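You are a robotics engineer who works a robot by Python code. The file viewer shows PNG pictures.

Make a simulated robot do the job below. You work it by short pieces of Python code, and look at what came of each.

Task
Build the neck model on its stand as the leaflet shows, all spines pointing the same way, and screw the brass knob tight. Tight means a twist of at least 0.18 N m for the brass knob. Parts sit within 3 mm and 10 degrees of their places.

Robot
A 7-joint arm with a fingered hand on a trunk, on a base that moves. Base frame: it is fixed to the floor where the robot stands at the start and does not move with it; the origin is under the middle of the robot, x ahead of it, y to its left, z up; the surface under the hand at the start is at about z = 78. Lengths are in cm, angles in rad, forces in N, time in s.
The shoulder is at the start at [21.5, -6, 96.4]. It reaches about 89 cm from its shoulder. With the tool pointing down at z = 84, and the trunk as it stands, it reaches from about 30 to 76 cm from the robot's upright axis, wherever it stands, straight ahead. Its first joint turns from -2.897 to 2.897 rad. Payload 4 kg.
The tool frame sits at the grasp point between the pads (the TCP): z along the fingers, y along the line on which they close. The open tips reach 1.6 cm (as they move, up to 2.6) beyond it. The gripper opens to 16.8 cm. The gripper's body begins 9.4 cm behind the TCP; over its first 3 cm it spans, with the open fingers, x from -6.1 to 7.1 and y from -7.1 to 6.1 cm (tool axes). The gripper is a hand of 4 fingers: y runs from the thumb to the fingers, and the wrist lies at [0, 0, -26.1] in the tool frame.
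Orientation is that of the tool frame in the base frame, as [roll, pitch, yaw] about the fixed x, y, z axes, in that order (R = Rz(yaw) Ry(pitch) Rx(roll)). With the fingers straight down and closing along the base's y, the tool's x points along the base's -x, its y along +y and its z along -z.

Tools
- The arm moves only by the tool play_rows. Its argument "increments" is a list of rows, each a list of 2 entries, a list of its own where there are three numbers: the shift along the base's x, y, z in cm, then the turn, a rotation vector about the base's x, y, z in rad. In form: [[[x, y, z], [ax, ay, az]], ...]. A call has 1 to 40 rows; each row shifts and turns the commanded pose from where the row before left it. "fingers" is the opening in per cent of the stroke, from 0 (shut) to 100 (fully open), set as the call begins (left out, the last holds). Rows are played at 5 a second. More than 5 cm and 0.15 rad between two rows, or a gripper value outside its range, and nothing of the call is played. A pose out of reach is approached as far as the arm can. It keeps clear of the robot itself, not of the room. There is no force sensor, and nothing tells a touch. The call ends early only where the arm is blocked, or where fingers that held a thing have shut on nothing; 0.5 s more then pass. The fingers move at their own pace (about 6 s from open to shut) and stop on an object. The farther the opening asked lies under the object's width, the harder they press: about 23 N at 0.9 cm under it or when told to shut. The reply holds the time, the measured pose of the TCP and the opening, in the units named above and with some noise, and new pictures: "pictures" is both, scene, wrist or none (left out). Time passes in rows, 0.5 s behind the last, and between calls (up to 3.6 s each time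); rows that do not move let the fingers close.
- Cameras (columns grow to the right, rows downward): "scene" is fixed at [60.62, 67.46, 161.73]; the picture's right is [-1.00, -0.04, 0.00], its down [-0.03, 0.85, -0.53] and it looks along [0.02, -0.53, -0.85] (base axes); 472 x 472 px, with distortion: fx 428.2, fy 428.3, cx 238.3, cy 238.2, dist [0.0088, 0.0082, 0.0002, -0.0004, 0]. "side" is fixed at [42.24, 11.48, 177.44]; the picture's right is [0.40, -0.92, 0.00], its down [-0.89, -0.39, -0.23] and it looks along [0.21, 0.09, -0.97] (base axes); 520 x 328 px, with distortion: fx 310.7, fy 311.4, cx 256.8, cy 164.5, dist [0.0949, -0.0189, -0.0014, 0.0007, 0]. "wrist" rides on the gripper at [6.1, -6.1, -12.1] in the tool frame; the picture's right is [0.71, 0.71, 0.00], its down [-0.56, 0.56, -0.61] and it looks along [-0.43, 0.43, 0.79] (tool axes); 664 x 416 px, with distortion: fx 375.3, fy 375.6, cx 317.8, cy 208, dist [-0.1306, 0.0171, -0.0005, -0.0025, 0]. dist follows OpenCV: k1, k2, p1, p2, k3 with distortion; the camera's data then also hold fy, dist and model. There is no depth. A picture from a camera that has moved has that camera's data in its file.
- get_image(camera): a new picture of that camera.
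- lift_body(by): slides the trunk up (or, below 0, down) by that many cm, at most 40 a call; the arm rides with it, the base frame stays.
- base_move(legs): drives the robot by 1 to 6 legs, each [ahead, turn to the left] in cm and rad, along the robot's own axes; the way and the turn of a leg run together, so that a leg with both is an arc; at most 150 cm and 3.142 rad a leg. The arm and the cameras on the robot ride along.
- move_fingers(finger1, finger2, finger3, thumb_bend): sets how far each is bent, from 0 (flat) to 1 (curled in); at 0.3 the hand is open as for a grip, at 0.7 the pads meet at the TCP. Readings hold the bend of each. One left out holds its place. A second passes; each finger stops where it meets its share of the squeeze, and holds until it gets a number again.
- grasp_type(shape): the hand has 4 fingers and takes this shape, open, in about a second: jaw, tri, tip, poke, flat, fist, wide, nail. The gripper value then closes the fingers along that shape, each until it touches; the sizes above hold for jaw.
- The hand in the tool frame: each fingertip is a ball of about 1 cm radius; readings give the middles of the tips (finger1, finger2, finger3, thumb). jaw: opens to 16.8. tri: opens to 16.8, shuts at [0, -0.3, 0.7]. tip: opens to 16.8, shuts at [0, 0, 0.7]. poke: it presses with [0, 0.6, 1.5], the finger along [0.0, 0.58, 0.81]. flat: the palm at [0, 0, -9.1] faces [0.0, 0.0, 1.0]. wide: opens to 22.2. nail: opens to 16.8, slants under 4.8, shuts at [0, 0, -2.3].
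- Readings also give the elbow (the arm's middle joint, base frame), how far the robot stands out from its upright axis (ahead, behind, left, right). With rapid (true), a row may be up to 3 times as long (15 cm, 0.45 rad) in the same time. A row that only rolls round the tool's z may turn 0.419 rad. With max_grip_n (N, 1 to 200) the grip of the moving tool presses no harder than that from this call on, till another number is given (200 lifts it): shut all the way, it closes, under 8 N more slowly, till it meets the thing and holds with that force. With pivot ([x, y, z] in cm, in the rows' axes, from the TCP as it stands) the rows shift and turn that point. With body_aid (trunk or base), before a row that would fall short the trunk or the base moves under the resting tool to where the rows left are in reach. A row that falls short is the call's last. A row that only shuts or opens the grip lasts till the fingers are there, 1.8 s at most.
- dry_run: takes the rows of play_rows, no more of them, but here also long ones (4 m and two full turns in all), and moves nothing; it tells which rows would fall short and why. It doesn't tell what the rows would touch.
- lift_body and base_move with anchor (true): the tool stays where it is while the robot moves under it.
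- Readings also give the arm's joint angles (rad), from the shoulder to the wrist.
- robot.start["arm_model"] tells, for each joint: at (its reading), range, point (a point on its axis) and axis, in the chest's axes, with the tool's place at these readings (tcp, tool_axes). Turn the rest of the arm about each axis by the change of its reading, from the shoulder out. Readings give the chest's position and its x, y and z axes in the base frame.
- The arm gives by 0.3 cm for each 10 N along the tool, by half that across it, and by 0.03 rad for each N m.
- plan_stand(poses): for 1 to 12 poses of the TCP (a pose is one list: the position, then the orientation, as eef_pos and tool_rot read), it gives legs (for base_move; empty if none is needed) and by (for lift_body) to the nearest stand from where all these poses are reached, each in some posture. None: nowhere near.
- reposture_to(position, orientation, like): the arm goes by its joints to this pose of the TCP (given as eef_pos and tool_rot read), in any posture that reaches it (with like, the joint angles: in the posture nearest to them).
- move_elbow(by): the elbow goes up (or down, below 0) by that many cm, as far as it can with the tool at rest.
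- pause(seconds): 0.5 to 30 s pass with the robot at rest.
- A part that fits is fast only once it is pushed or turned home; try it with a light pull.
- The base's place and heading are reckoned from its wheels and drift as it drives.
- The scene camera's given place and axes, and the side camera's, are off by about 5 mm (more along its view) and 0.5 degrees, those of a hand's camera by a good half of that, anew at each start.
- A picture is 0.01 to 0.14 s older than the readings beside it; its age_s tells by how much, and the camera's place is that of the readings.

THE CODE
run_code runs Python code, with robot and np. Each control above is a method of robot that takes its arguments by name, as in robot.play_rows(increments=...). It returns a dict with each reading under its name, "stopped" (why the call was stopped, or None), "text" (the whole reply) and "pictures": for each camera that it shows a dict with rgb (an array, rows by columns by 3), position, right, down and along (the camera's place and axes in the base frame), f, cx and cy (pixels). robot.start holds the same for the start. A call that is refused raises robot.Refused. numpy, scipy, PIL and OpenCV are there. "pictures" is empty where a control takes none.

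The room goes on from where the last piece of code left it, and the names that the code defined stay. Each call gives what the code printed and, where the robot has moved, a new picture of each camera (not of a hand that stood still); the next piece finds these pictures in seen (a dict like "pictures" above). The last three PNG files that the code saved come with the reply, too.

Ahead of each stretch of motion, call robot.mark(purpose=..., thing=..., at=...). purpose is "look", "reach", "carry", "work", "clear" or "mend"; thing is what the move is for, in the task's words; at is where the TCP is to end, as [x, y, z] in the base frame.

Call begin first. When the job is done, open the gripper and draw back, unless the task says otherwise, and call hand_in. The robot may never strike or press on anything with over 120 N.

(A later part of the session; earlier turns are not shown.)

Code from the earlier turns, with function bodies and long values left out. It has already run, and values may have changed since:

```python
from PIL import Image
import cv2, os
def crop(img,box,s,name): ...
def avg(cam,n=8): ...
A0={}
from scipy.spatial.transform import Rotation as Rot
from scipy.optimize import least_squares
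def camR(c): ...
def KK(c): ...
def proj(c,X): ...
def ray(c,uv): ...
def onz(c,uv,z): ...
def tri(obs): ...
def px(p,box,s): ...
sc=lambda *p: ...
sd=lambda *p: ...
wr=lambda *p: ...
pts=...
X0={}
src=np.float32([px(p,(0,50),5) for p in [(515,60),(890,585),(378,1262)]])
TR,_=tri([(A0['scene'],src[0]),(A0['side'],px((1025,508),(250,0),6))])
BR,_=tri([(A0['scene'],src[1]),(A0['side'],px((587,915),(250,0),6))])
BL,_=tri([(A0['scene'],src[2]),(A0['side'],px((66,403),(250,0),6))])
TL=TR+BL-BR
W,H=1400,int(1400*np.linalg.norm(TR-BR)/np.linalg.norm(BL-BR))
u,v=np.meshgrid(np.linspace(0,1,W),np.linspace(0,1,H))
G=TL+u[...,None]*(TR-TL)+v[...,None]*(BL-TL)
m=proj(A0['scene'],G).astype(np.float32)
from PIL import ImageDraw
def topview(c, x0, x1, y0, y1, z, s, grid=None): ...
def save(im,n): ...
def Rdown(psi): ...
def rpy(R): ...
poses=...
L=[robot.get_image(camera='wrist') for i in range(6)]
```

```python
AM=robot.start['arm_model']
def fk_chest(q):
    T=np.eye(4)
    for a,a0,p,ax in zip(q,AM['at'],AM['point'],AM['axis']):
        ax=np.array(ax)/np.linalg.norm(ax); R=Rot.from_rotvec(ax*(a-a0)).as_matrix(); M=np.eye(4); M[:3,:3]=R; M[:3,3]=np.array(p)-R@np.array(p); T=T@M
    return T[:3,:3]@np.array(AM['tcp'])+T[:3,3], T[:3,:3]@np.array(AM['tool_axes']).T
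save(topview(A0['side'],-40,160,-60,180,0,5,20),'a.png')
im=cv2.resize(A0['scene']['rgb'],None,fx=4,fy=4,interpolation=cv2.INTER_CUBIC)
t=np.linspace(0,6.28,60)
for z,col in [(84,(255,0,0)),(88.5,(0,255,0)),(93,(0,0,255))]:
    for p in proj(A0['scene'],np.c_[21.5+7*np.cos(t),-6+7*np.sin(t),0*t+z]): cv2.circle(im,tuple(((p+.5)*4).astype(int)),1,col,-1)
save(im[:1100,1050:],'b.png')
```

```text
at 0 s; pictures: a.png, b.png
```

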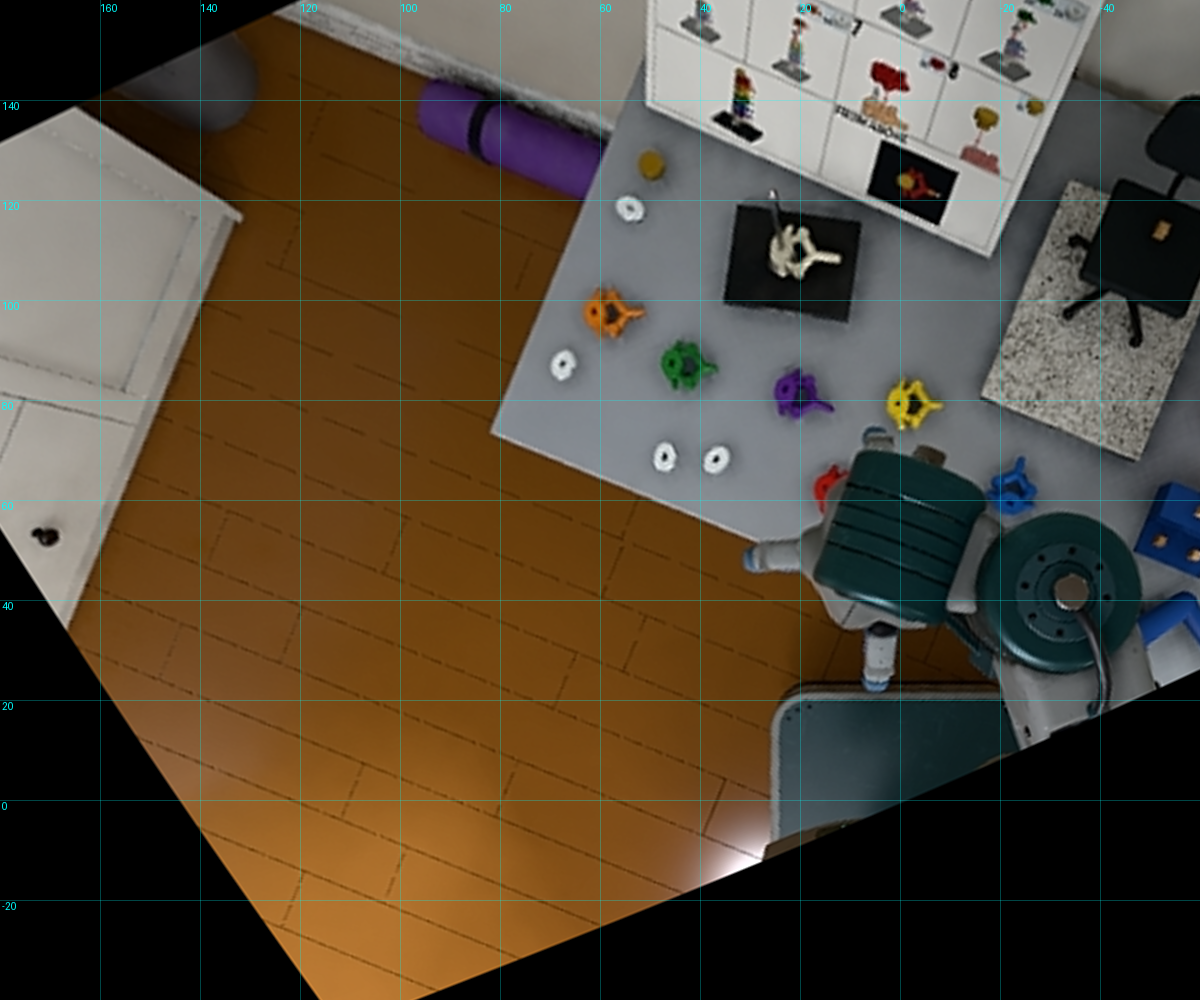

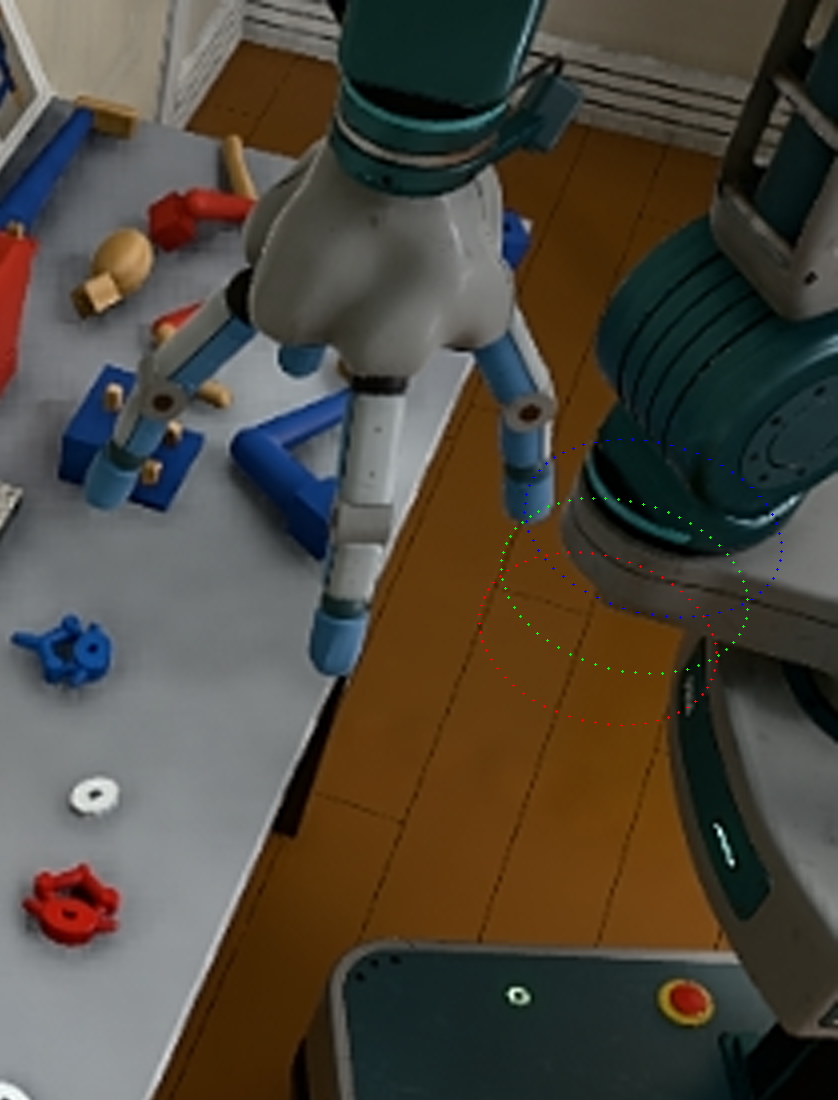

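```python
def sim_legs(legs,p=(0,0,0)):
    x,y,h=p
    for d,a in legs:
        for i in range(100):
            h+=a/200; x+=d/100*np.cos(h); y+=d/100*np.sin(h); h+=a/200
    return x,y,h
legs=[[4,1.1],[27.5,0],[5,-1.35]]
x,y,h=sim_legs(legs); print(x,y,h)
at=[float(x+45*np.cos(h)-8.24*np.sin(h)),float(y+45*np.sin(h)+8.24*np.cos(h)),108.4]
robot.mark(purpose='reach',thing='first white disc',at=at)
r=robot.base_move(legs=legs); print(r['text'])
LOG=[dict(name='start',r=robot.start,cmd=None,img=A0)]
last=r
```

```text
19.93177469869282 28.40372899723803 -0.2500000000000057
time: 8.1
eef_pos: [65.9, 25.85, 108.39]
tool_rot: [3.142, 0.001, 2.9]
grip_width: 16.79
shape: jaw
bend: [0.3, 0.3, 0.3, 0.3]
fingertips: [[9.26, -0.02, 0.64], [-0.04, 9.29, 0.64], [-9.31, -0.05, 0.7], [0.05, -9.28, 0.67]]
joint angles: [0.37, -0.703, -0.099, 1.67, -0.88, 1.571, -0.358]
elbow: [40.33, 17.67, 130.73]
trunk travel left (down, up): [-52.8, 6.2]
robot x, y, heading: [19.93, 28.47, -0.242]
stands out: [55.5, 26.2, 26.7, 26.7]
chest position: [20.13, 28.46, 104.35]
chest axes: [[0.9709, -0.2396, -0.0001], [0.2396, 0.9709, 0.0], [0.0001, 0.0, 1.0]]
at 8 s; pictures: scene, wrist, side
```

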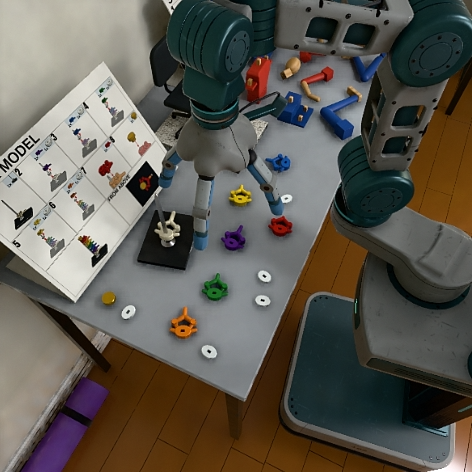

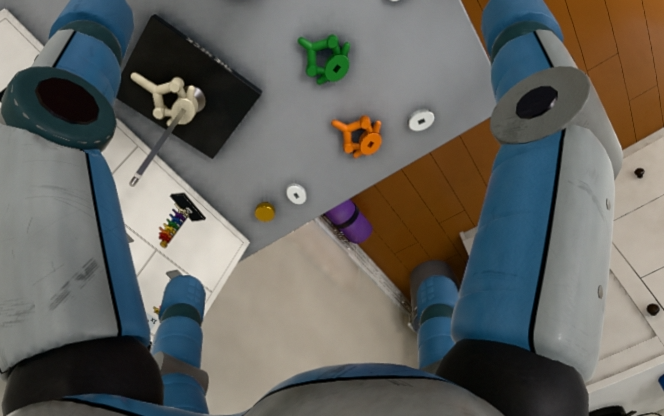

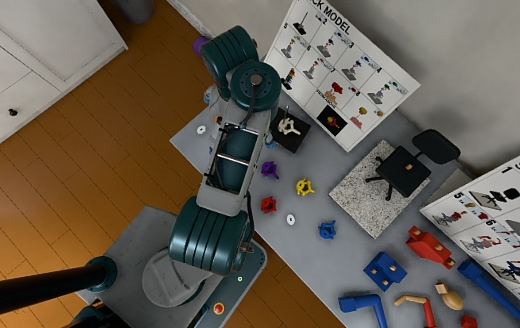

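```python
def snap(name,r,cmd=None,cams=('wrist',),n=4):
    e=dict(name=name,r={k:v for k,v in r.items() if k!='pictures'},cmd=cmd,img={})
    for c in cams:
        q,_=avg(c,n); q.pop('all'); e['img'][c]=q
    LOG.append(e); return e
e=snap('base',last,None,('wrist','scene','side'),6)
w=e['img']['wrist']; print(w['position'],w['right'],w['down'],w['along'])
crop(w['rgb'],(110,50,230,200),8,'a.png')
crop(w['rgb'],(240,20,450,235),6,'b.png')
def fk(r):
    p,R=fk_chest(r['joint angles']); C=np.array(r['chest axes']).T
    return np.array(r['chest position'])+C@p, C@R
for rr in (robot.start,last):
    p,R=fk(rr); print(p,rpy(R),rr['eef_pos'],rr['tool_rot'])
R=Rot.from_euler('xyz',last['tool_rot']).as_matrix()
print((w['position']-np.array(last['eef_pos']))@R, R.T@camR(w))
R=Rot.from_euler('xyz',robot.start['tool_rot']).as_matrix(); w0=A0['wrist']
print((w0['position']-np.array(robot.start['eef_pos']))@R, R.T@camR(w0))
cur=np.array(last['eef_pos'])
for k in ['d3','d4','d5','knob','blue','tip']:
    t=X0[k].copy(); t[2]+=0.5 if k!='tip' else 4
    print(k,robot.dry_run(increments=[[(t-cur).tolist(),[0,0,0]]])['text'])
```

```text
[ 58.37  21.31 120.53] [-0.517  0.856 -0.001] [0.675 0.408 0.615] [ 0.527  0.317 -0.788]
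[ 44.898   8.235 108.419] [-3.141 -0.     3.141] [45.09, 8.24, 108.47] [3.141, 0.0, -3.141]
[ 65.808  25.67  108.324] [-3.141 -0.     2.9  ] [65.9, 25.85, 108.39] [3.142, 0.001, 2.9]
[  6.213  -6.215 -12.144] [[ 0.707 -0.558 -0.435]
 [ 0.708  0.557  0.434]
 [ 0.    -0.615  0.789]]
[  6.204  -6.179 -11.914] [[ 0.706 -0.559 -0.434]
 [ 0.708  0.558  0.433]
 [ 0.    -0.613  0.79 ]]
d3 every row is in reach
fingertips at the last pose, as now bent (base frame): [[48.1, 32.7, 79.0], [59.4, 39.5, 79.1], [66.2, 28.3, 79.1], [54.9, 21.5, 79.1]]
d4 every row is in reach
fingertips at the last pose, as now bent (base frame): [[58.5, 43.9, 79.1], [69.7, 50.7, 79.1], [76.5, 39.5, 79.1], [65.3, 32.7, 79.1]]
d5 every row is in reach
fingertips at the last pose, as now bent (base frame): [[75.6, 36.4, 79.3], [86.8, 43.2, 79.3], [93.6, 31.9, 79.3], [82.4, 25.1, 79.3]]
knob every row is in reach
fingertips at the last pose, as now bent (base frame): [[80.0, 33.8, 80.0], [91.2, 40.6, 80.0], [98.0, 29.4, 80.0], [86.8, 22.6, 80.0]]
blue every row is in reach
fingertips at the last pose, as now bent (base frame): [[42.5, -4.7, 80.5], [53.8, 2.1, 80.5], [60.6, -9.1, 80.5], [49.3, -15.9, 80.5]]
tip every row is in reach
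fingertips at the last pose, as now bent (base frame): [[68.9, 20.0, 101.1], [80.2, 26.8, 101.1], [87.0, 15.5, 101.1], [75.7, 8.7, 101.1]]
at 8 s; pictures: scene, wrist, side, a.png, b.png
```

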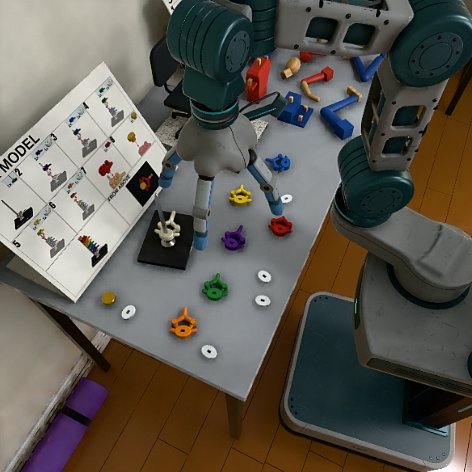

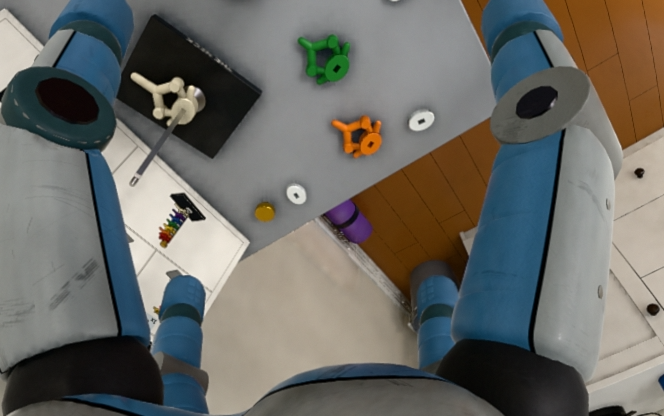

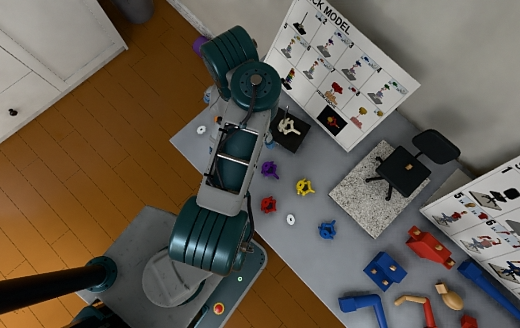

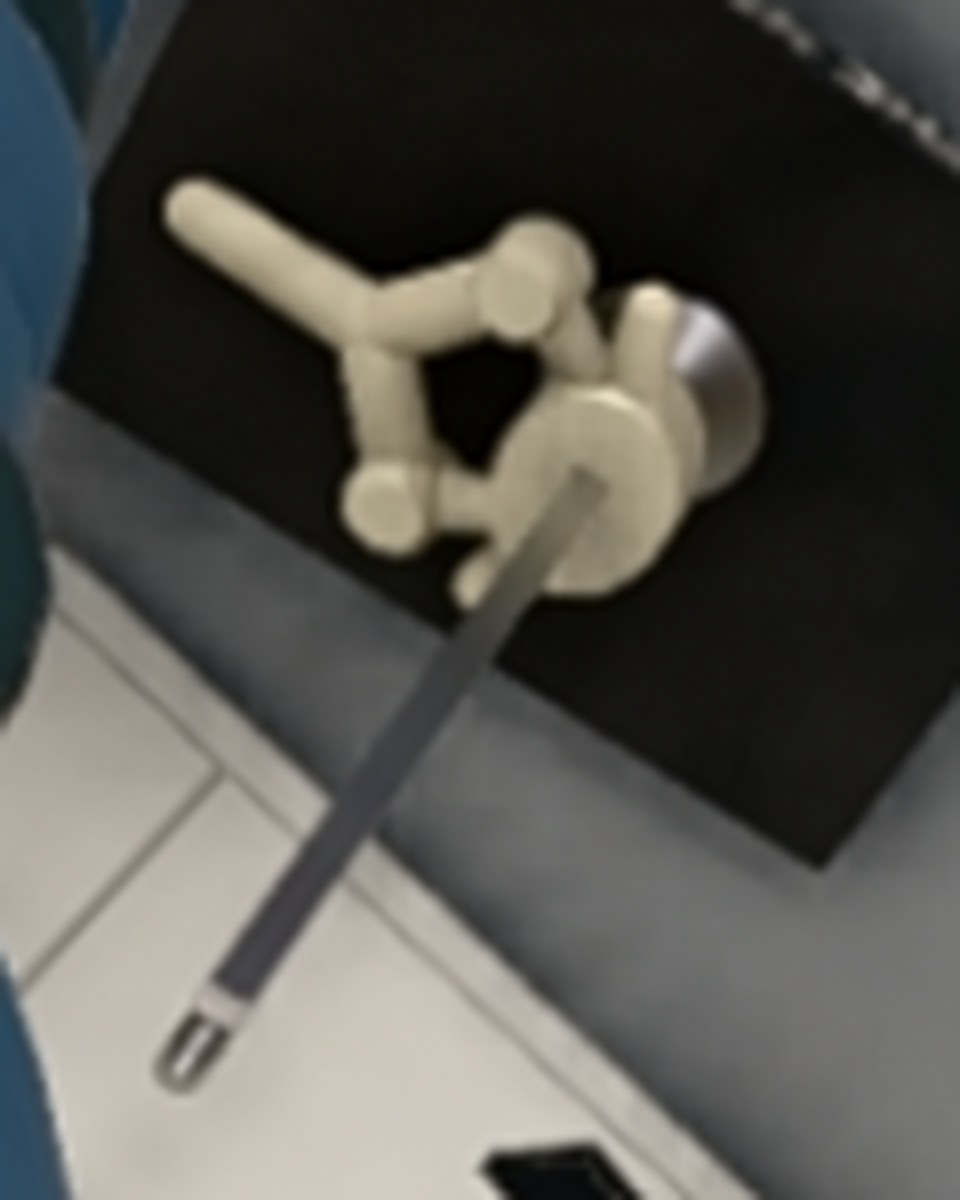

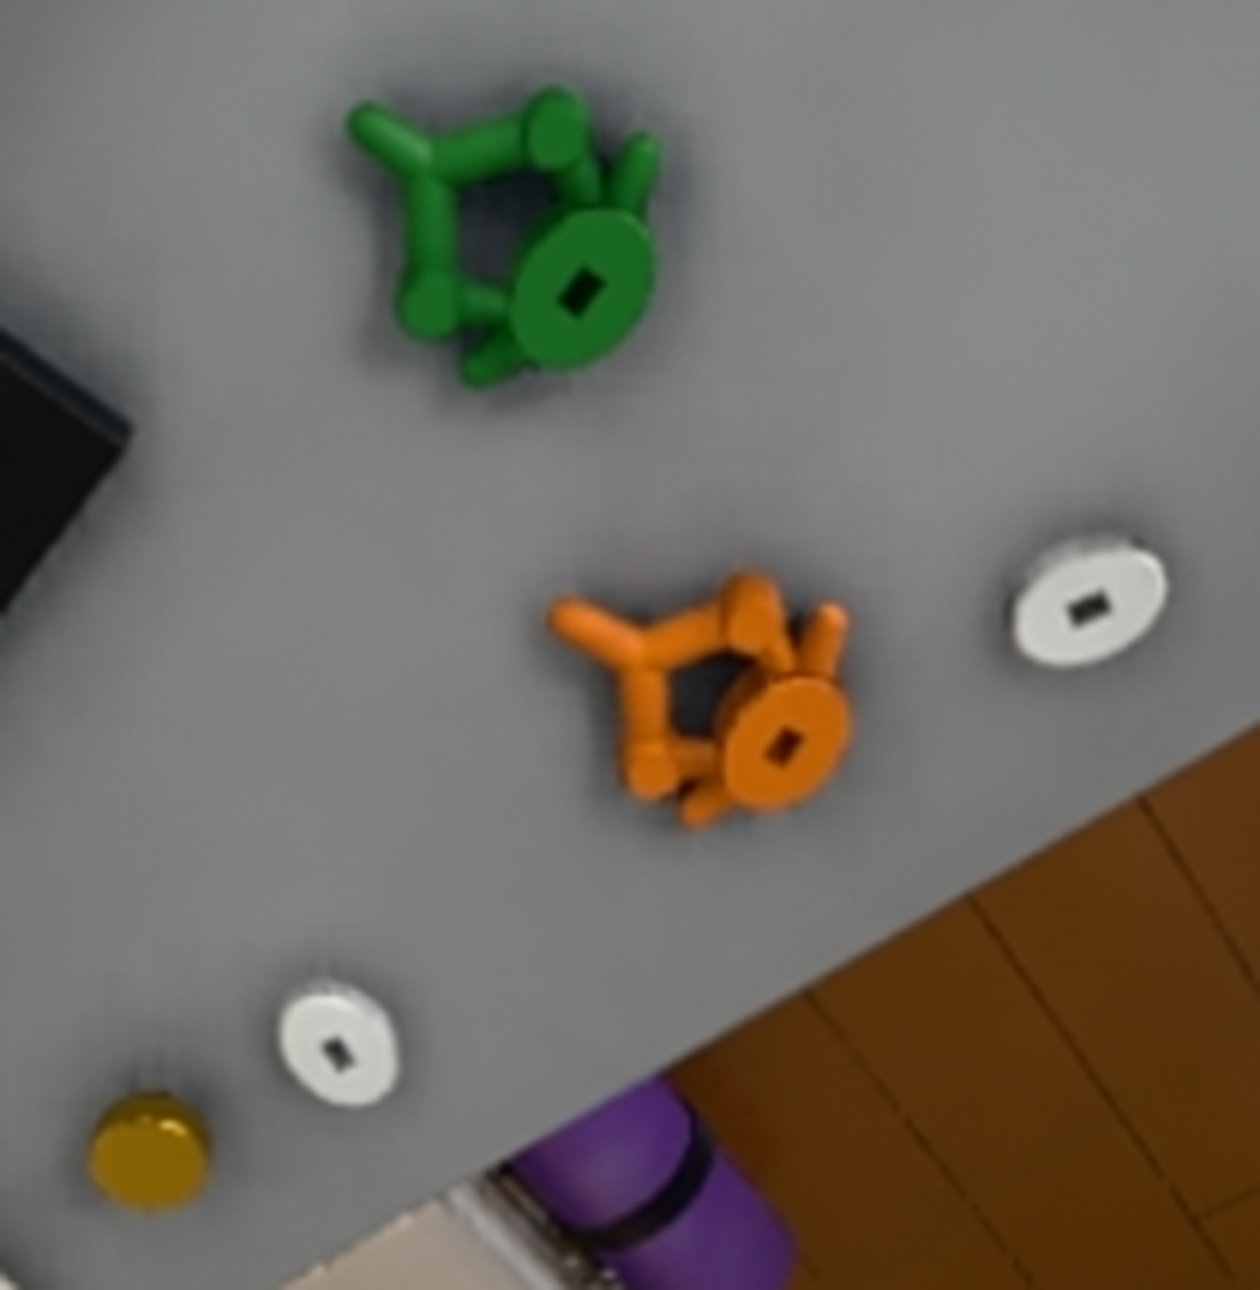

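```python
from scipy.interpolate import CubicSpline, PchipInterpolator
CMD=dict(p=np.array([65.82,25.77,108.39]),psi=-0.242)
def ease(n):
    t=np.linspace(0,1,n+1); return 0.5-0.5*np.cos(np.pi*t)
def bez(P,t):
    P=[np.array(p,float) for p in P]
    while len(P)>1: P=[(1-t)*a+t*b for a,b in zip(P[:-1],P[1:])]
    return P[0]
def path_rows(p1,psi1=None,via=(),v=18,n=None,w=0.5):
    psi1=CMD['psi'] if psi1 is None else psi1
    C=[CMD['p']]+list(via)+[p1]
    D=np.array([bez(C,t) for t in np.linspace(0,1,300)]); s=np.r_[0,np.cumsum(np.linalg.norm(np.diff(D,axis=0),axis=1))]
    dpsi=psi1-CMD['psi']
    if n is None: n=int(max(2,np.ceil(s[-1]/v*5),np.ceil(abs(dpsi)*1.58/0.148)))
    e=ease(n); Q=np.array([np.interp(e*s[-1],s,D[:,i]) for i in range(3)]).T if s[-1]>1e-9 else np.tile(D[0],(n+1,1))
    return [[(Q[i+1]-Q[i]).tolist(),[0.,0.,float((e[i+1]-e[i])*dpsi)]] for i in range(n)],Q
def play(rows,**k):
    global last
    r=robot.play_rows(increments=rows,**k); last=r
    CMD['p']=CMD['p']+np.sum([a[0] for a in rows],0); CMD['psi']+=sum(a[1][2] for a in rows)
    if r['stopped']: print('STOPPED',r['stopped'],r['text'])
    HIST.append(dict(cmd=dict(p=CMD['p'].copy(),psi=CMD['psi']),r={k:v for k,v in r.items() if k!='pictures'}))
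    return r
HIST=[]
def go(p1,psi1=None,via=(),v=18,n=None,**k):
    rows,Q=path_rows(np.array(p1,float),psi1,via,v,n); return play(rows,**k)
def psi_of(R): return np.arctan2(-R[0,1],R[1,1])
def show(r=None):
    r=r or last; p,R=fk(r)
    print('t',r['time'],'cmd',CMD['p'],round(CMD['psi'],4),'| eef',r['eef_pos'],r['tool_rot'],'| fk',p,round(psi_of(R),4),'\n grip',r['grip_width'],r['bend'],r['fingertips'],'\n q',r['joint angles'],r['trunk travel left (down, up)'])
def mark(purpose,thing,at): robot.mark(purpose=purpose,thing=thing,at=[float(a) for a in at])
mark('reach','first white disc',[57,24.6,80])
r=go([57,24.6,91],np.radians(-40),via=[[57,24.6,102]],n=14,fingers=30); show()
e=snap('a1',r,dict(CMD),('wrist','scene'))
```

```text
t 11.7 cmd [57.  24.6 91. ] -0.6981 | eef [57.13, 24.63, 90.94] [-3.139, 0.0, 2.443] | fk [56.997 24.492 90.96 ] -0.6981 
 grip 4.97 [0.58, 0.58, 0.58, 0.58] [[3.39, -0.05, 0.68], [0.04, 3.47, 0.66], [-3.43, 0.0, 0.72], [-0.05, -3.48, 0.71]] 
 q [0.393, -1.026, -0.391, 2.552, 0.002, 0.981, -0.482] [-52.8, 6.2]
at 12 s; pictures: scene, wrist, side
```

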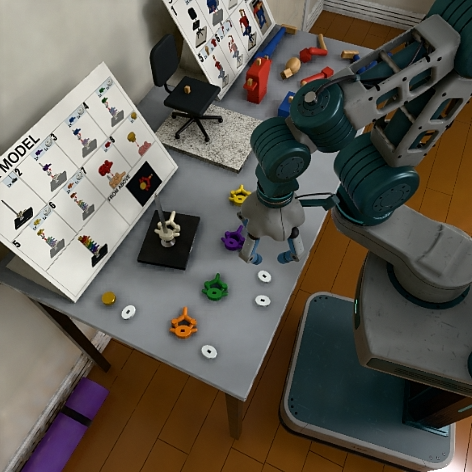

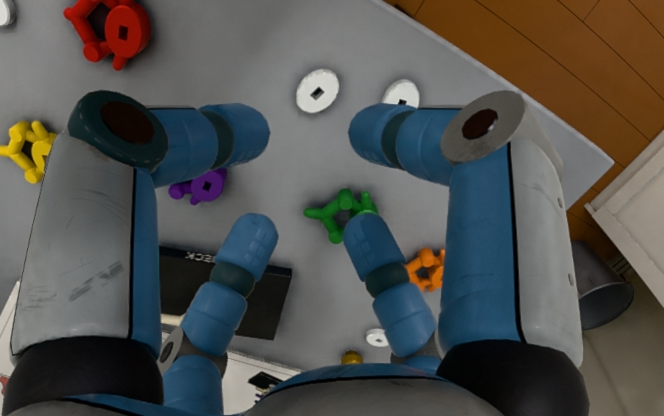

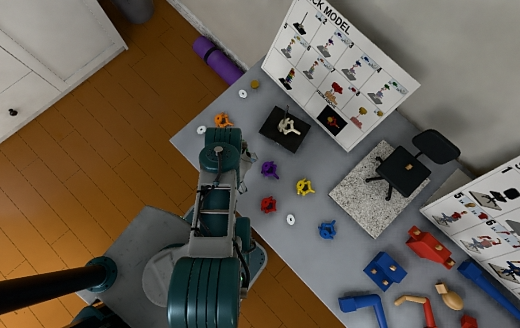

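```python
Rc0=np.array([[0.7071,-0.558,-0.4343],[0.7071,0.558,0.4343],[0,-0.6142,0.7892]]);u,s,vt=np.linalg.svd(Rc0);Rc0=u@vt
tc0=np.array([6.14,-6.14,-12.07])
def mkcam(base,pos,R,rgb=None):
    c={k:base[k] for k in ('f','fy','cx','cy','dist')}; c.update(position=np.array(pos,float),right=R[:,0],down=R[:,1],along=R[:,2],rgb=base['rgb'] if rgb is None else rgb); return c
def sphere_outline(c,X,rad,n=60):
    d=np.array(X)-c['position'];D=np.linalg.norm(d);d/=D;a=np.cross(d,[0.3,0.2,1]);a/=np.linalg.norm(a);b=np.cross(d,a)
    t=np.linspace(0,2*np.pi,n,endpoint=False); rr=rad*D/np.sqrt(D*D-rad*rad)
    return proj(c,X+rr*(np.outer(np.cos(t),a)+np.outer(np.sin(t),b)))
def overlay(rgb,box,s,sets,name,gain=1.0):
    im=Image.fromarray(np.clip(rgb.astype(float)*gain,0,255).astype(np.uint8)).crop(box); im=im.resize((int(im.width*s),int(im.height*s)),Image.BICUBIC); d=ImageDraw.Draw(im)
    cols=[(255,0,0),(0,255,0),(0,255,255),(255,255,0),(255,0,255)]
    for i,S in enumerate(sets):
        for p in np.array(S).reshape(-1,2):
            q=(p-np.array(box[:2])+.5)*s-.5; d.ellipse([q[0]-1,q[1]-1,q[0]+1,q[1]+1],fill=cols[i%5])
    im.save(name)
w=LOG[-1]['img']['wrist']; ct=mkcam(w,tc0,Rc0)
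overlay(w['rgb'],(190,55,440,290),5,[np.vstack([sphere_outline(ct,t,0.95) for t in last['fingertips']])],'a.png',1.4)
w1=LOG[1]['img']['wrist']
overlay(w1['rgb'],(0,0,664,416),2.2,[np.vstack([sphere_outline(ct,t,0.95) for t in LOG[1]['r']['fingertips']])],'b.png',1.4)
crop(w['rgb'],(285,58,350,123),14,'c.png')
```

```text
at 12 s; pictures: a.png, b.png, c.png
```

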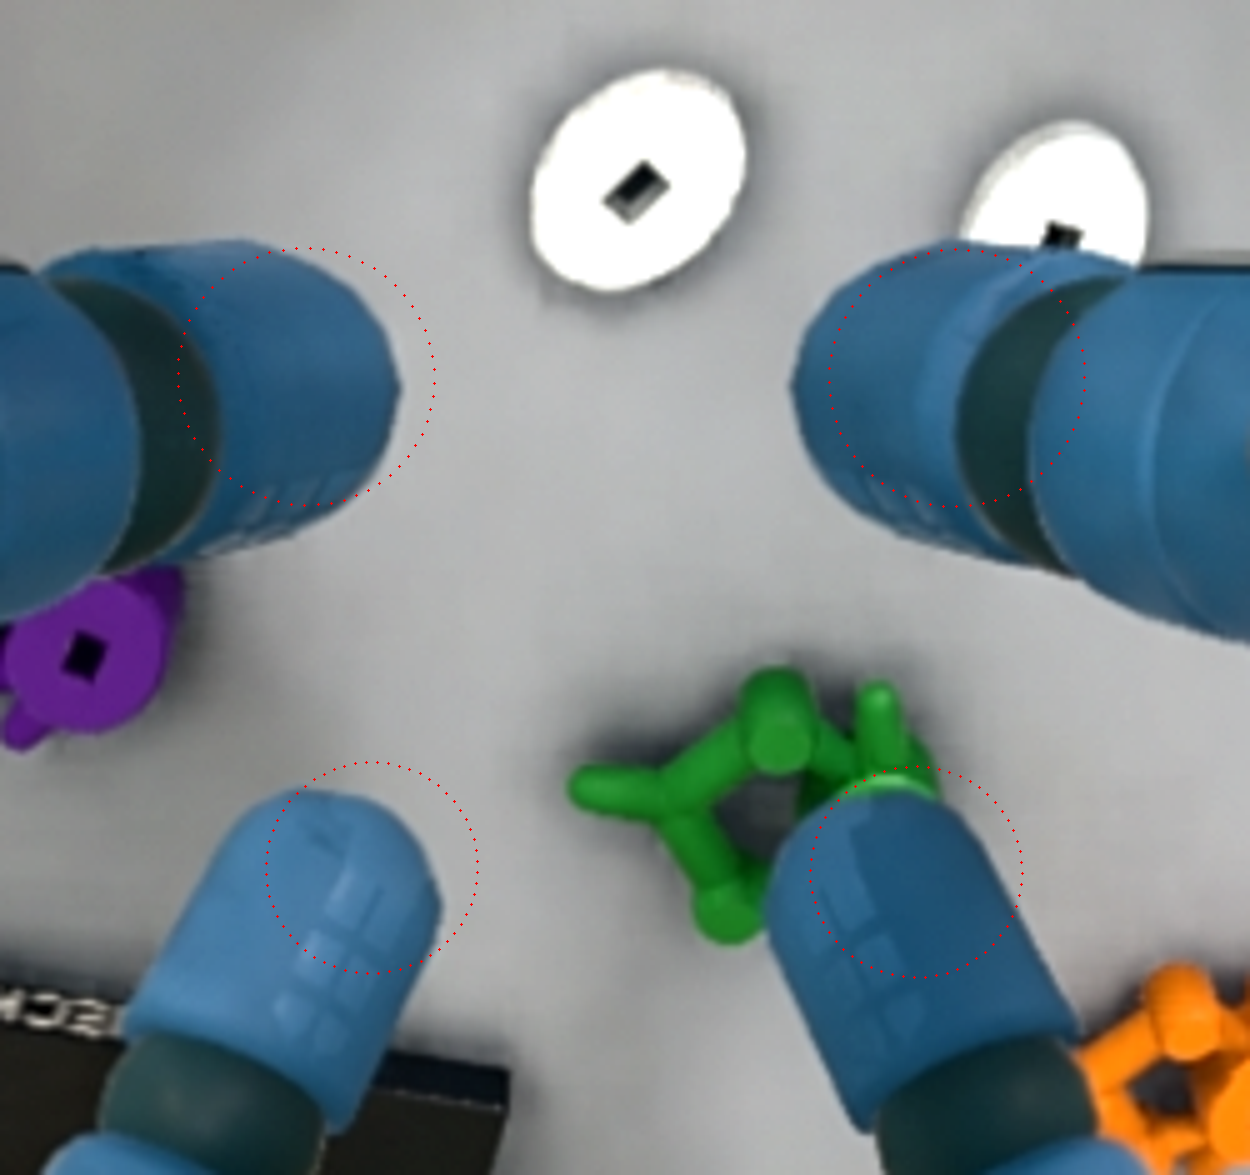

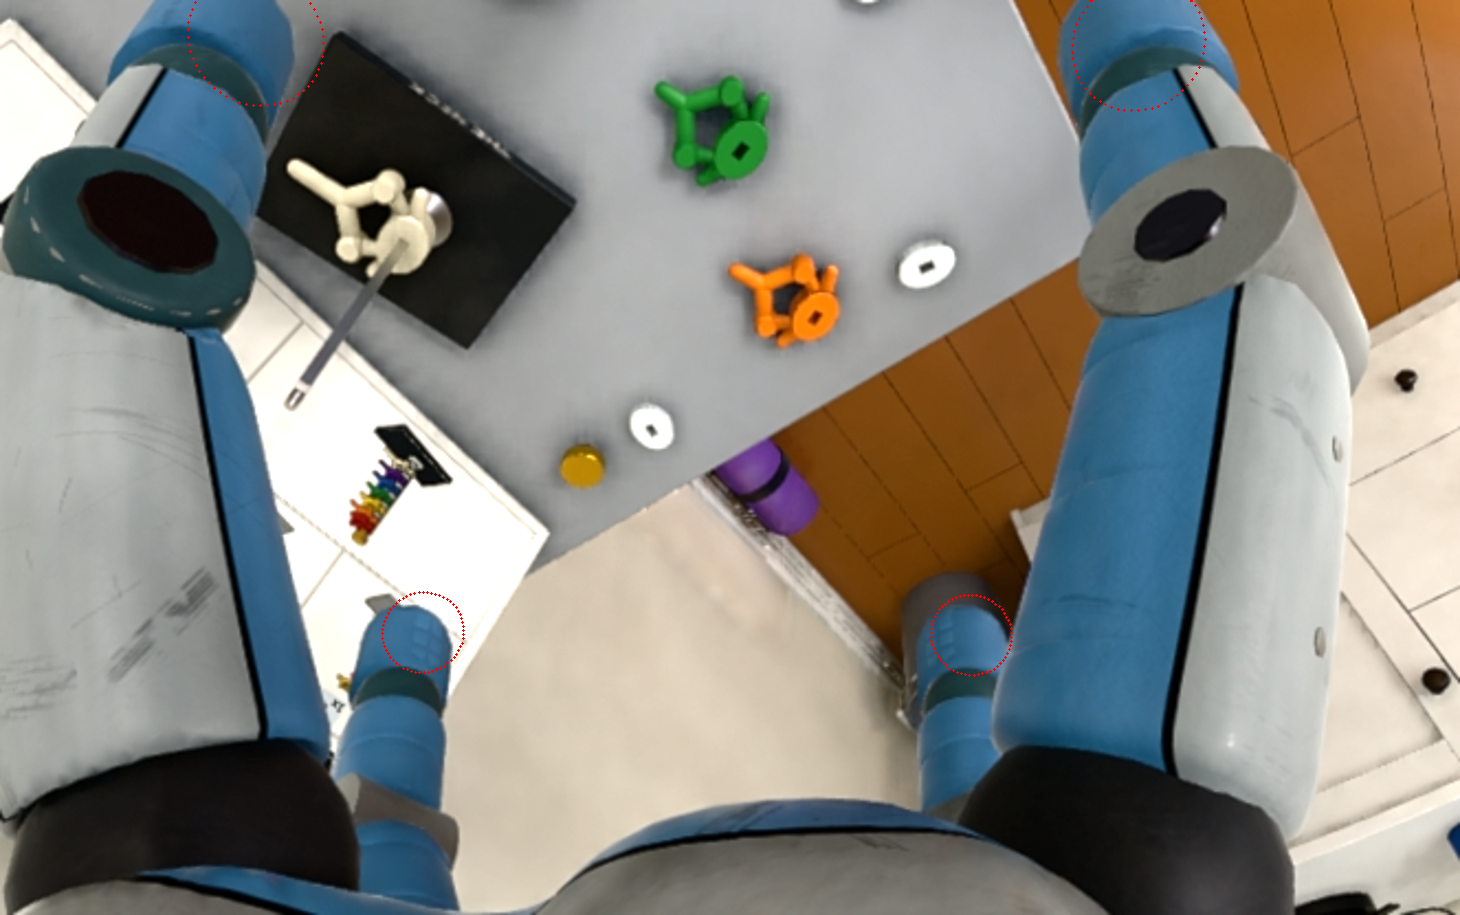

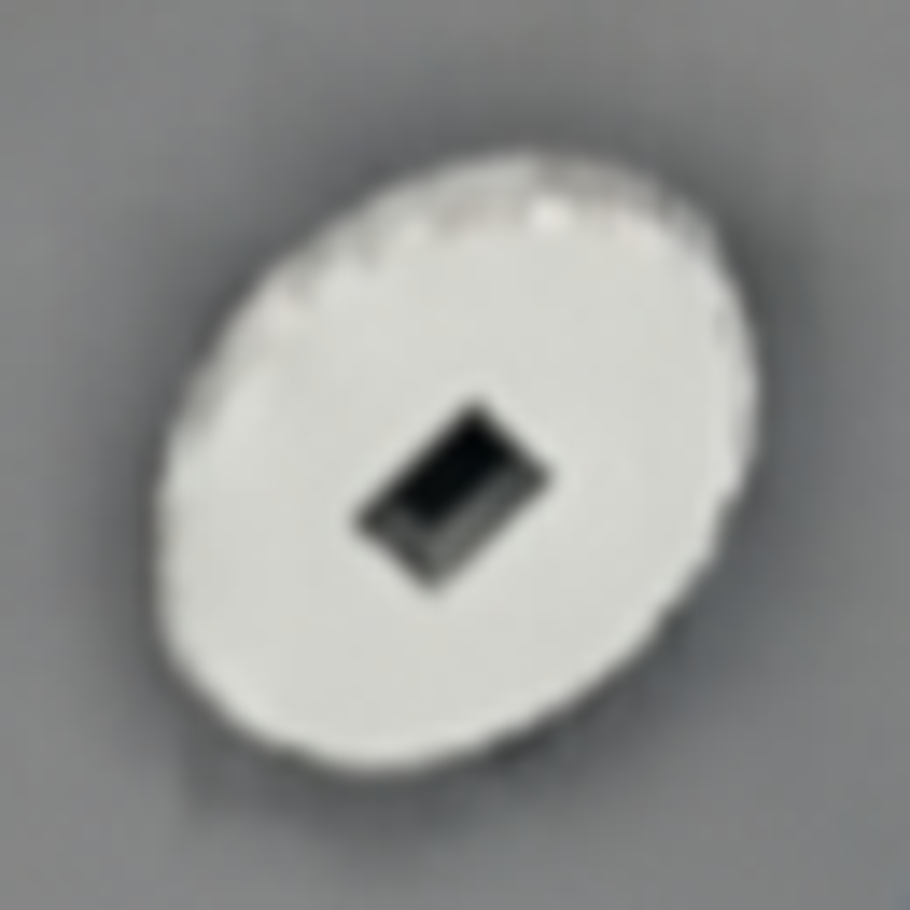

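```python
from scipy import ndimage as ndi
def hole_c(c,uv,rad=7,frac=0.68,s=6):
    im=(c['f32'] if 'f32' in c else c['rgb'].astype(np.float32)).max(2)
    u,v=uv
    g=np.arange(-rad,rad+1e-6,1/s)
    for it in range(2):
        U,V=np.meshgrid(u+g,v+g); I=cv2.remap(im,U.astype(np.float32),V.astype(np.float32),cv2.INTER_CUBIC)
        rr=np.hypot(U-u,V-v); bg=np.median(I[(rr>rad*.8)&(rr<rad)])
        J=np.where(rr<rad*.5,I,999); k=np.unravel_index(J.argmin(),J.shape); lo=I[k]
        lab,n=ndi.label(I<lo+(bg-lo)*frac); m=lab==lab[k]
        if (rr[m]>rad*.98).any(): return None
        u,v=U[m].mean(),V[m].mean()
    return np.array([u,v])
OBS=[] # (view, name, uv, sigma)
HOLES=['d1','d2','d3','d4','d5','yellow','red','purple','green','orange','blue']
for k,v in pts.items():
    if k in('rodbase','knob'): continue
    for cam,u in zip(['scene','side','wrist'],v):
        if u is None: continue
        sg=0.7
        if k in HOLES:
            h=hole_c(A0[cam],u,{'scene':3.5,'side':3,'wrist':6 if k in('d1','yellow','red','purple','d2') else 5}[cam],0.55)
            if h is not None: u=h; sg=0.3
        OBS.append((cam if cam!='wrist' else 0,k,np.array(u),sg))
def addobs(i,d,rad=7):
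    c=LOG[i]['img']['wrist']
    for k,u in d.items():
        sg=0.6
        if k in HOLES:
            h=hole_c(c,u,rad); print(k,u,h)
            if h is not None: u=h; sg=0.3
        OBS.append((i,k,np.array(u,float),sg))
f1=lambda *p:px(p,(240,20),6); f2=lambda *p:px(p,(110,50),8); f3=lambda *p:px(p,(0,0),2.2)
addobs(1,{'green':f1(582,293),'orange':f1(785,747),'d4':f1(1089,609),'d5':f1(338,1053),'s4':f2(822,872),'tip':f2(176,1076),'s2':f3(335,37),'s3':f3(572,208)})
f4=lambda *p:px(p,(190,55),5)
addobs(2,{'d2':f4(637,191),'purple':f4(85,657),'red':(123,33),'s3':f4(510,1107)},11)
crop(LOG[2]['img']['wrist']['rgb'],(140,225,410,375),5,'a.png')
crop(LOG[1]['img']['wrist']['rgb'],(110,5,280,170),7,'b.png')
```

```text
green [336.583  68.417] [336.313  68.209]
orange [370.417 144.083] [370.286 143.982]
d4 [421.083 121.083] [421.028 120.976]
d5 [295.917 195.083] [295.858 195.162]
d2 [317.   92.8] [316.807  92.967]
purple [206.6 186. ] [206.503 185.75 ]
red (123, 33) [122.78   32.391]
at 12 s; pictures: a.png, b.png
```

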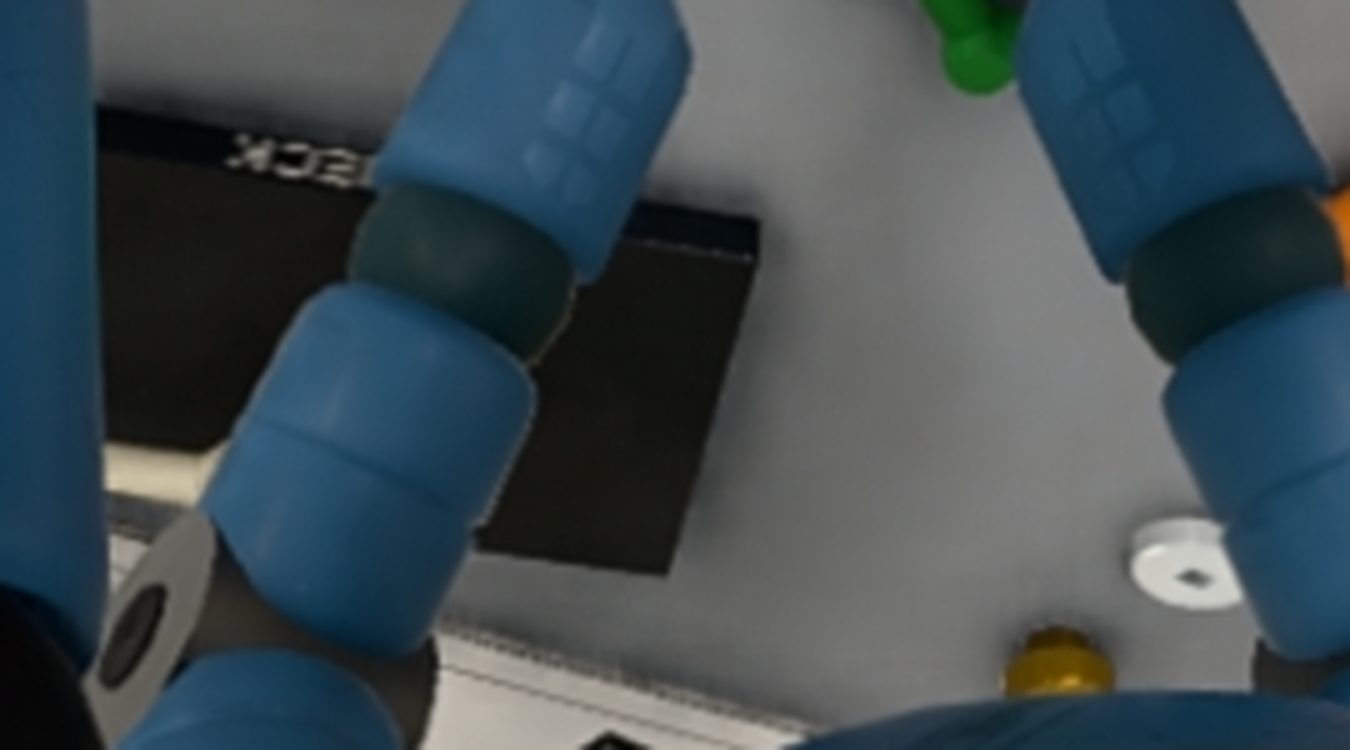

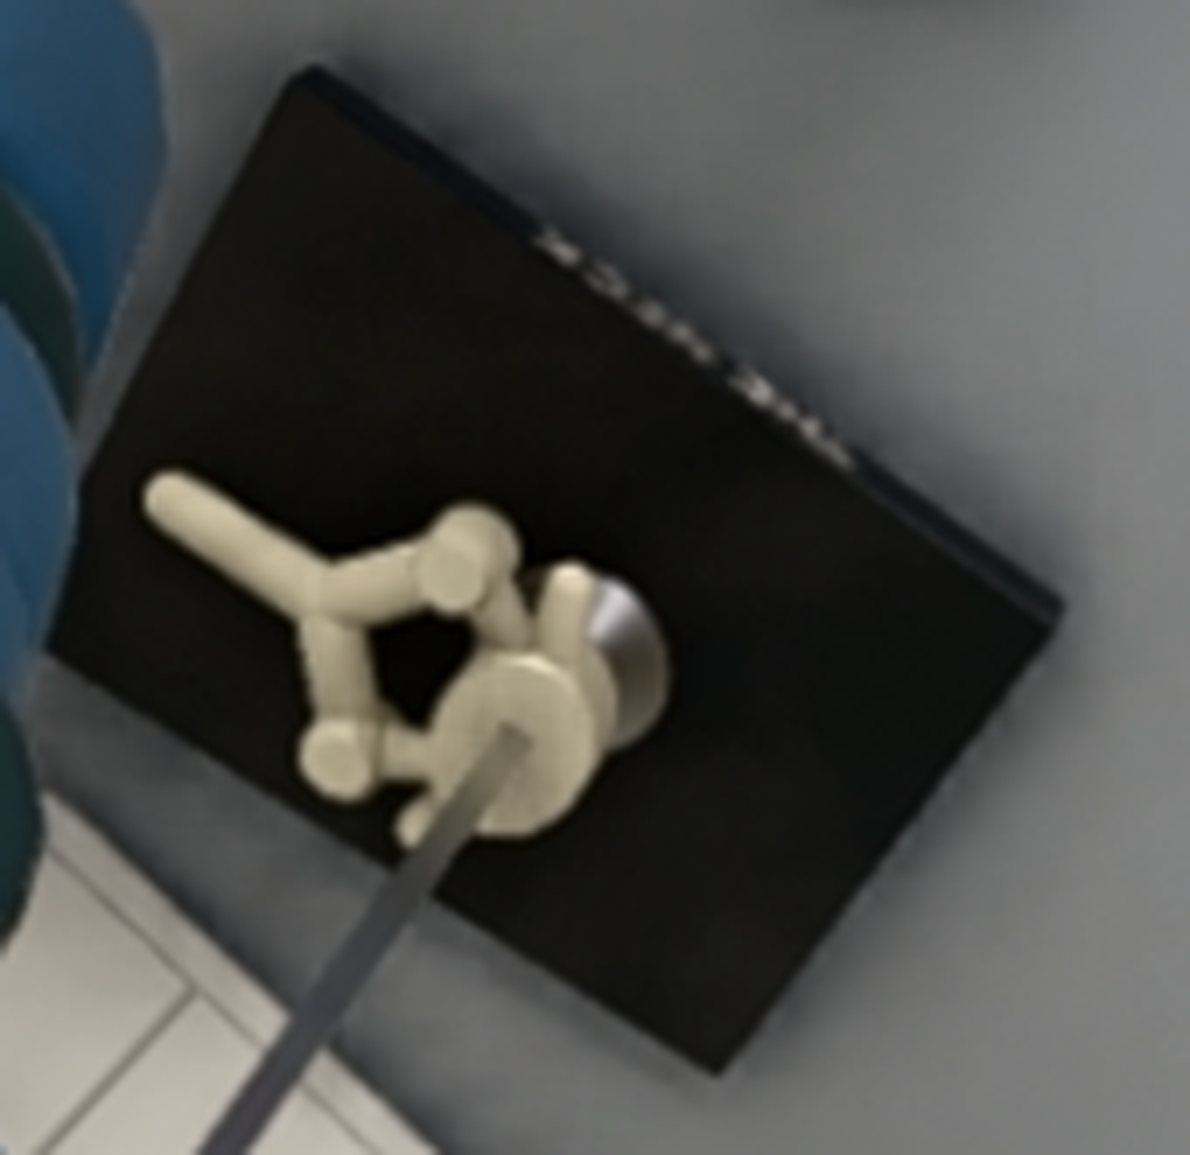

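```python
g1=lambda *p:px(p,(110,5),7); g2=lambda *p:px(p,(140,225),5)
OBS=[o for o in OBS if not (o[0] in (1,2) and o[1] in('s2','s3','s4'))]
addobs(1,{'s2':g1(291,78),'s2b':g1(316,61),'s3':g1(1054,628),'s3b':g1(1069,603),'s4':g1(717,1079),'rodbase':g1(510,745)})
addobs(2,{'s3':g2(758,261),'s3b':g2(762,217),'s4':g2(668,576),'d5':g2(1193,577)},5)
def edge_along(im,p,n,L=4,step=0.25,sign=1):
    s=np.arange(-L,L+1e-6,step); Q=p[:,None,:]+s[None,:,None]*n[:,None,:]
    I=cv2.remap(im.astype(np.float32),Q[...,0].astype(np.float32),Q[...,1].astype(np.float32),cv2.INTER_CUBIC)
    G=np.gradient(ndi.gaussian_filter1d(I,2,axis=1),axis=1)
    G=np.linalg.norm(G,axis=2) if G.ndim==3 else (-sign*G if sign else abs(G))
    k=G.argmax(1).clip(1,len(s)-2); i=np.arange(len(p)); a,b,c=G[i,k-1],G[i,k],G[i,k+1]
    o=s[k]+step*np.clip(0.5*(a-c)/(a-2*b+c-1e-9),-1,1)
    return p+o[:,None]*n,b/step
FT=[]
w=LOG[2]['img']['wrist']; im=w['f32']; blue=(im[...,2]-im[...,0])/(im.sum(2)+30)*300
ctr=[f4(920,385),f4(872,895),f4(336,895),f4(272,385)]; rad=[25.5,21,21,25.5]; arcs=[(135,235),(170,235),(250,370),(-55,45)]
for j in range(4):
    t=np.radians(np.linspace(*arcs[j],14)); n=np.c_[np.cos(t),np.sin(t)]
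    q,g=edge_along(im,ctr[j]+rad[j]*n,n,4); FT.append((j,3.44,q))
w1=LOG[1]['img']['wrist']
for j,c0,arc in [(2,f3(409,645),(230,370)),(1,f3(962,645),(170,310))]:
    t=np.radians(np.linspace(*arc,14)); n=np.c_[np.cos(t),np.sin(t)]
    q,g=edge_along(w1['f32'],c0+19*n,n,3); FT.append((j,9.29,q))
overlay(w['rgb'],(190,55,440,290),4,[f[2] for f in FT[:4]],'a.png',1.3)
DIRS=np.array([[1,0,0],[0,1,0],[-1,0,0],[0,-1,0.]])
def chest_xy():
    L=[h['r']['chest position'] for h in HIST]+[LOG[1]['r']['chest position']]; return np.mean(L,0)
def pose_prior(e):
    r=e['r']; p,R=fk(r); c=e['img']['wrist']; Re=Rot.from_euler('xyz',r['tool_rot']).as_matrix()
    pc=c['position']-R@tc0
    if e['name']!='start':
        ch=chest_xy(); p=p.copy(); p[:2]+=ch[:2]-np.array(r['chest position'][:2])
        if r['trunk travel left (down, up)']==LOG[1]['r']['trunk travel left (down, up)']: p[2]+=ch[2]-r['chest position'][2]
    pm=(2*p+np.array(r['eef_pos'])+pc)/4
    Rm=Rot.from_matrix([R,Re,camR(c)@Rc0.T]).mean().as_matrix()
    return pm,Rm
rv=lambda v:Rot.from_rotvec(v).as_matrix()
def BA(verbose=True):
    global CAL
    views=sorted({o[0] for o in OBS if not isinstance(o[0],str)}); names=sorted({o[1] for o in OBS})
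    pri={i:pose_prior(LOG[i]) for i in views}
    init=[]
    for k in names:
        if k in X0: init.append(X0[k])
        else:
            ob=[(LOG[o[0]]['img']['wrist'] if not isinstance(o[0],str) else A0[o[0]],o[2]) for o in OBS if o[1]==k]
            init.append(tri(ob)[0] if len(ob)>1 else onz(ob[0][0],ob[0][1],80))
    init=np.array(init); nv=len(views)
    def unpack(x):
        tc=tc0+x[0:3]; Rc=rv(x[3:6])@Rc0; C={}; T={}
        for j,c in enumerate(['scene','side']): C[c]=mkcam(A0[c],A0[c]['position']+x[6+6*j:9+6*j],rv(x[9+6*j:12+6*j])@camR(A0[c]))
        for j,i in enumerate(views):
            d=x[24+6*j:30+6*j]; p=pri[i][0]+d[:3]; R=rv(d[3:])@pri[i][1]; T[i]=(p,R)
            C[i]=mkcam(LOG[i]['img']['wrist'],p+R@tc,R@Rc)
        return tc,Rc,C,T,dict(zip(names,init+x[24+6*nv:].reshape(-1,3)))
    def res(x):
        tc,Rc,C,T,X=unpack(x); o=[x[0:3]/0.25,x[3:6]/0.006,x[6:9]/0.9,x[9:12]/0.012,x[12:15]/0.9,x[15:18]/0.012,x[18:21]/[0.1,0.1,0.05],x[21:24]/10]
        for j,i in enumerate(views): o.append(x[24+6*j:30+6*j]/([0.7,0.7,0.06,0.001,0.001,0.02] if i==0 else [0.045,0.045,0.045,0.0008,0.0008,0.0008]))
        o.append(x[24+6*nv:]/20)
        for v in C:
            ob=[q for q in OBS if q[0]==v]
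            o.append(((proj(C[v],np.array([X[q[1]] for q in ob]))-np.array([q[2] for q in ob]))/np.array([q[3] for q in ob])[:,None]).ravel())
        o.append([(X[k][2]-79-x[21])/0.01 for k in HOLES[:5]]); o.append([(X[k][2]-80-x[22])/0.1 for k in HOLES[5:]]); o.append([(X[k][2]-80-x[23])/0.01 for k in ('s1','s2','s3','s4')])
        for a,b in (('s2','s2b'),('s3','s3b'),('tip','rodbase')): o.append((X[a]-X[b])[:2]/0.02)
        o.append([(X['s2b'][2]-X['s3b'][2])/0.01])
        ct=mkcam(A0['wrist'],tc,Rc)
        for j,rr,q in FT:
            c=DIRS[j]*(rr+x[18])+[0,0,0.69+x[19]]; d=ray(ct,q); o.append((np.linalg.norm(np.cross(d,c-tc),axis=1)-0.95-x[20])/0.08)
        return np.concatenate([np.ravel(a) for a in o])
    s=least_squares(res,np.zeros(24+6*nv+3*len(names)),loss='soft_l1',f_scale=2,x_scale='jac')
    tc,Rc,C,T,X=unpack(s.x); sd_=np.sqrt(np.diag(np.linalg.inv(s.jac.T@s.jac)))
    CAL=dict(tc=tc,Rc=Rc,C=C,T=T,X=X)
    if verbose:
        print('cost',s.cost,len(s.fun),'handeye',s.x[:3],s.x[3:6]*1000,'sd',sd_[:3],sd_[3:6]*1000,'ball',s.x[18:21]); print('fixed',s.x[6:18])
        for j,i in enumerate(views): print(i,s.x[24+6*j:27+6*j],s.x[27+6*j:30+6*j]*1000)
        for j,k in enumerate(names): print(k,X[k],sd_[24+6*nv+3*j:27+6*nv+3*j])
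        for v,k,u,sg in OBS:
            e=proj(C[v],X[k])-u
            if np.linalg.norm(e)>2*sg: print('res',v,k,e)
BA()
```

```text
d5 [378.2 340. ] [378.508 340.184]
cost 17.66779041420783 331 handeye [0.23  0.229 0.281] [ 2.451  2.684 -2.067] sd [0.05  0.049 0.118] [1.995 2.355 2.241] ball [ 0.09  -0.04   0.094]
fixed [ 0.044  0.36  -0.063 -0.001 -0.001  0.01   0.354 -0.066  0.087 -0.008 -0.003  0.003]
0 [0.226 0.169 0.015] [-0.179 -0.163  2.815]
1 [ 0.002 -0.01  -0.012] [ 0.076 -0.031 -0.34 ]
2 [-0.004  0.009  0.004] [0.071 0.012 0.301]
blue [52.494 -7.812 79.39 ] [0.134 0.181 0.203]
d1 [52.386  3.383 78.679] [0.099 0.114 0.184]
d2 [57.332 24.841 78.679] [0.08  0.054 0.184]
d3 [57.585 30.563 78.679] [0.09  0.074 0.184]
d4 [67.895 41.92  78.679] [0.117 0.091 0.184]
d5 [85.311 34.451 78.678] [0.176 0.092 0.183]
green [67.8   29.673 79.415] [0.11  0.067 0.187]
orange [73.419 38.233 79.392] [0.129 0.088 0.188]
purple [64.988 17.112 79.401] [0.106 0.071 0.179]
red [54.031 12.753 79.393] [0.082 0.087 0.179]
rodbase [79.122 17.383 82.98 ] [0.203 0.083 0.357]
s1 [83.504  8.681 79.109] [0.197 0.135 0.182]
s2 [72.736 10.234 79.108] [0.133 0.102 0.182]
s2b [72.736 10.232 78.06 ] [0.133 0.102 0.195]
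s3 [74.779 23.994 79.11 ] [0.135 0.072 0.181]
s3b [74.776 23.999 78.059] [0.135 0.073 0.195]
s4 [85.543 22.438 79.109] [0.183 0.094 0.181]
tip [79.122 17.387 96.778] [0.202 0.082 0.234]
yellow [63.585  4.616 79.407] [0.118 0.106 0.19 ]
res 0 s2 [-1.129  1.617]
at 12 s; pictures: a.png
```

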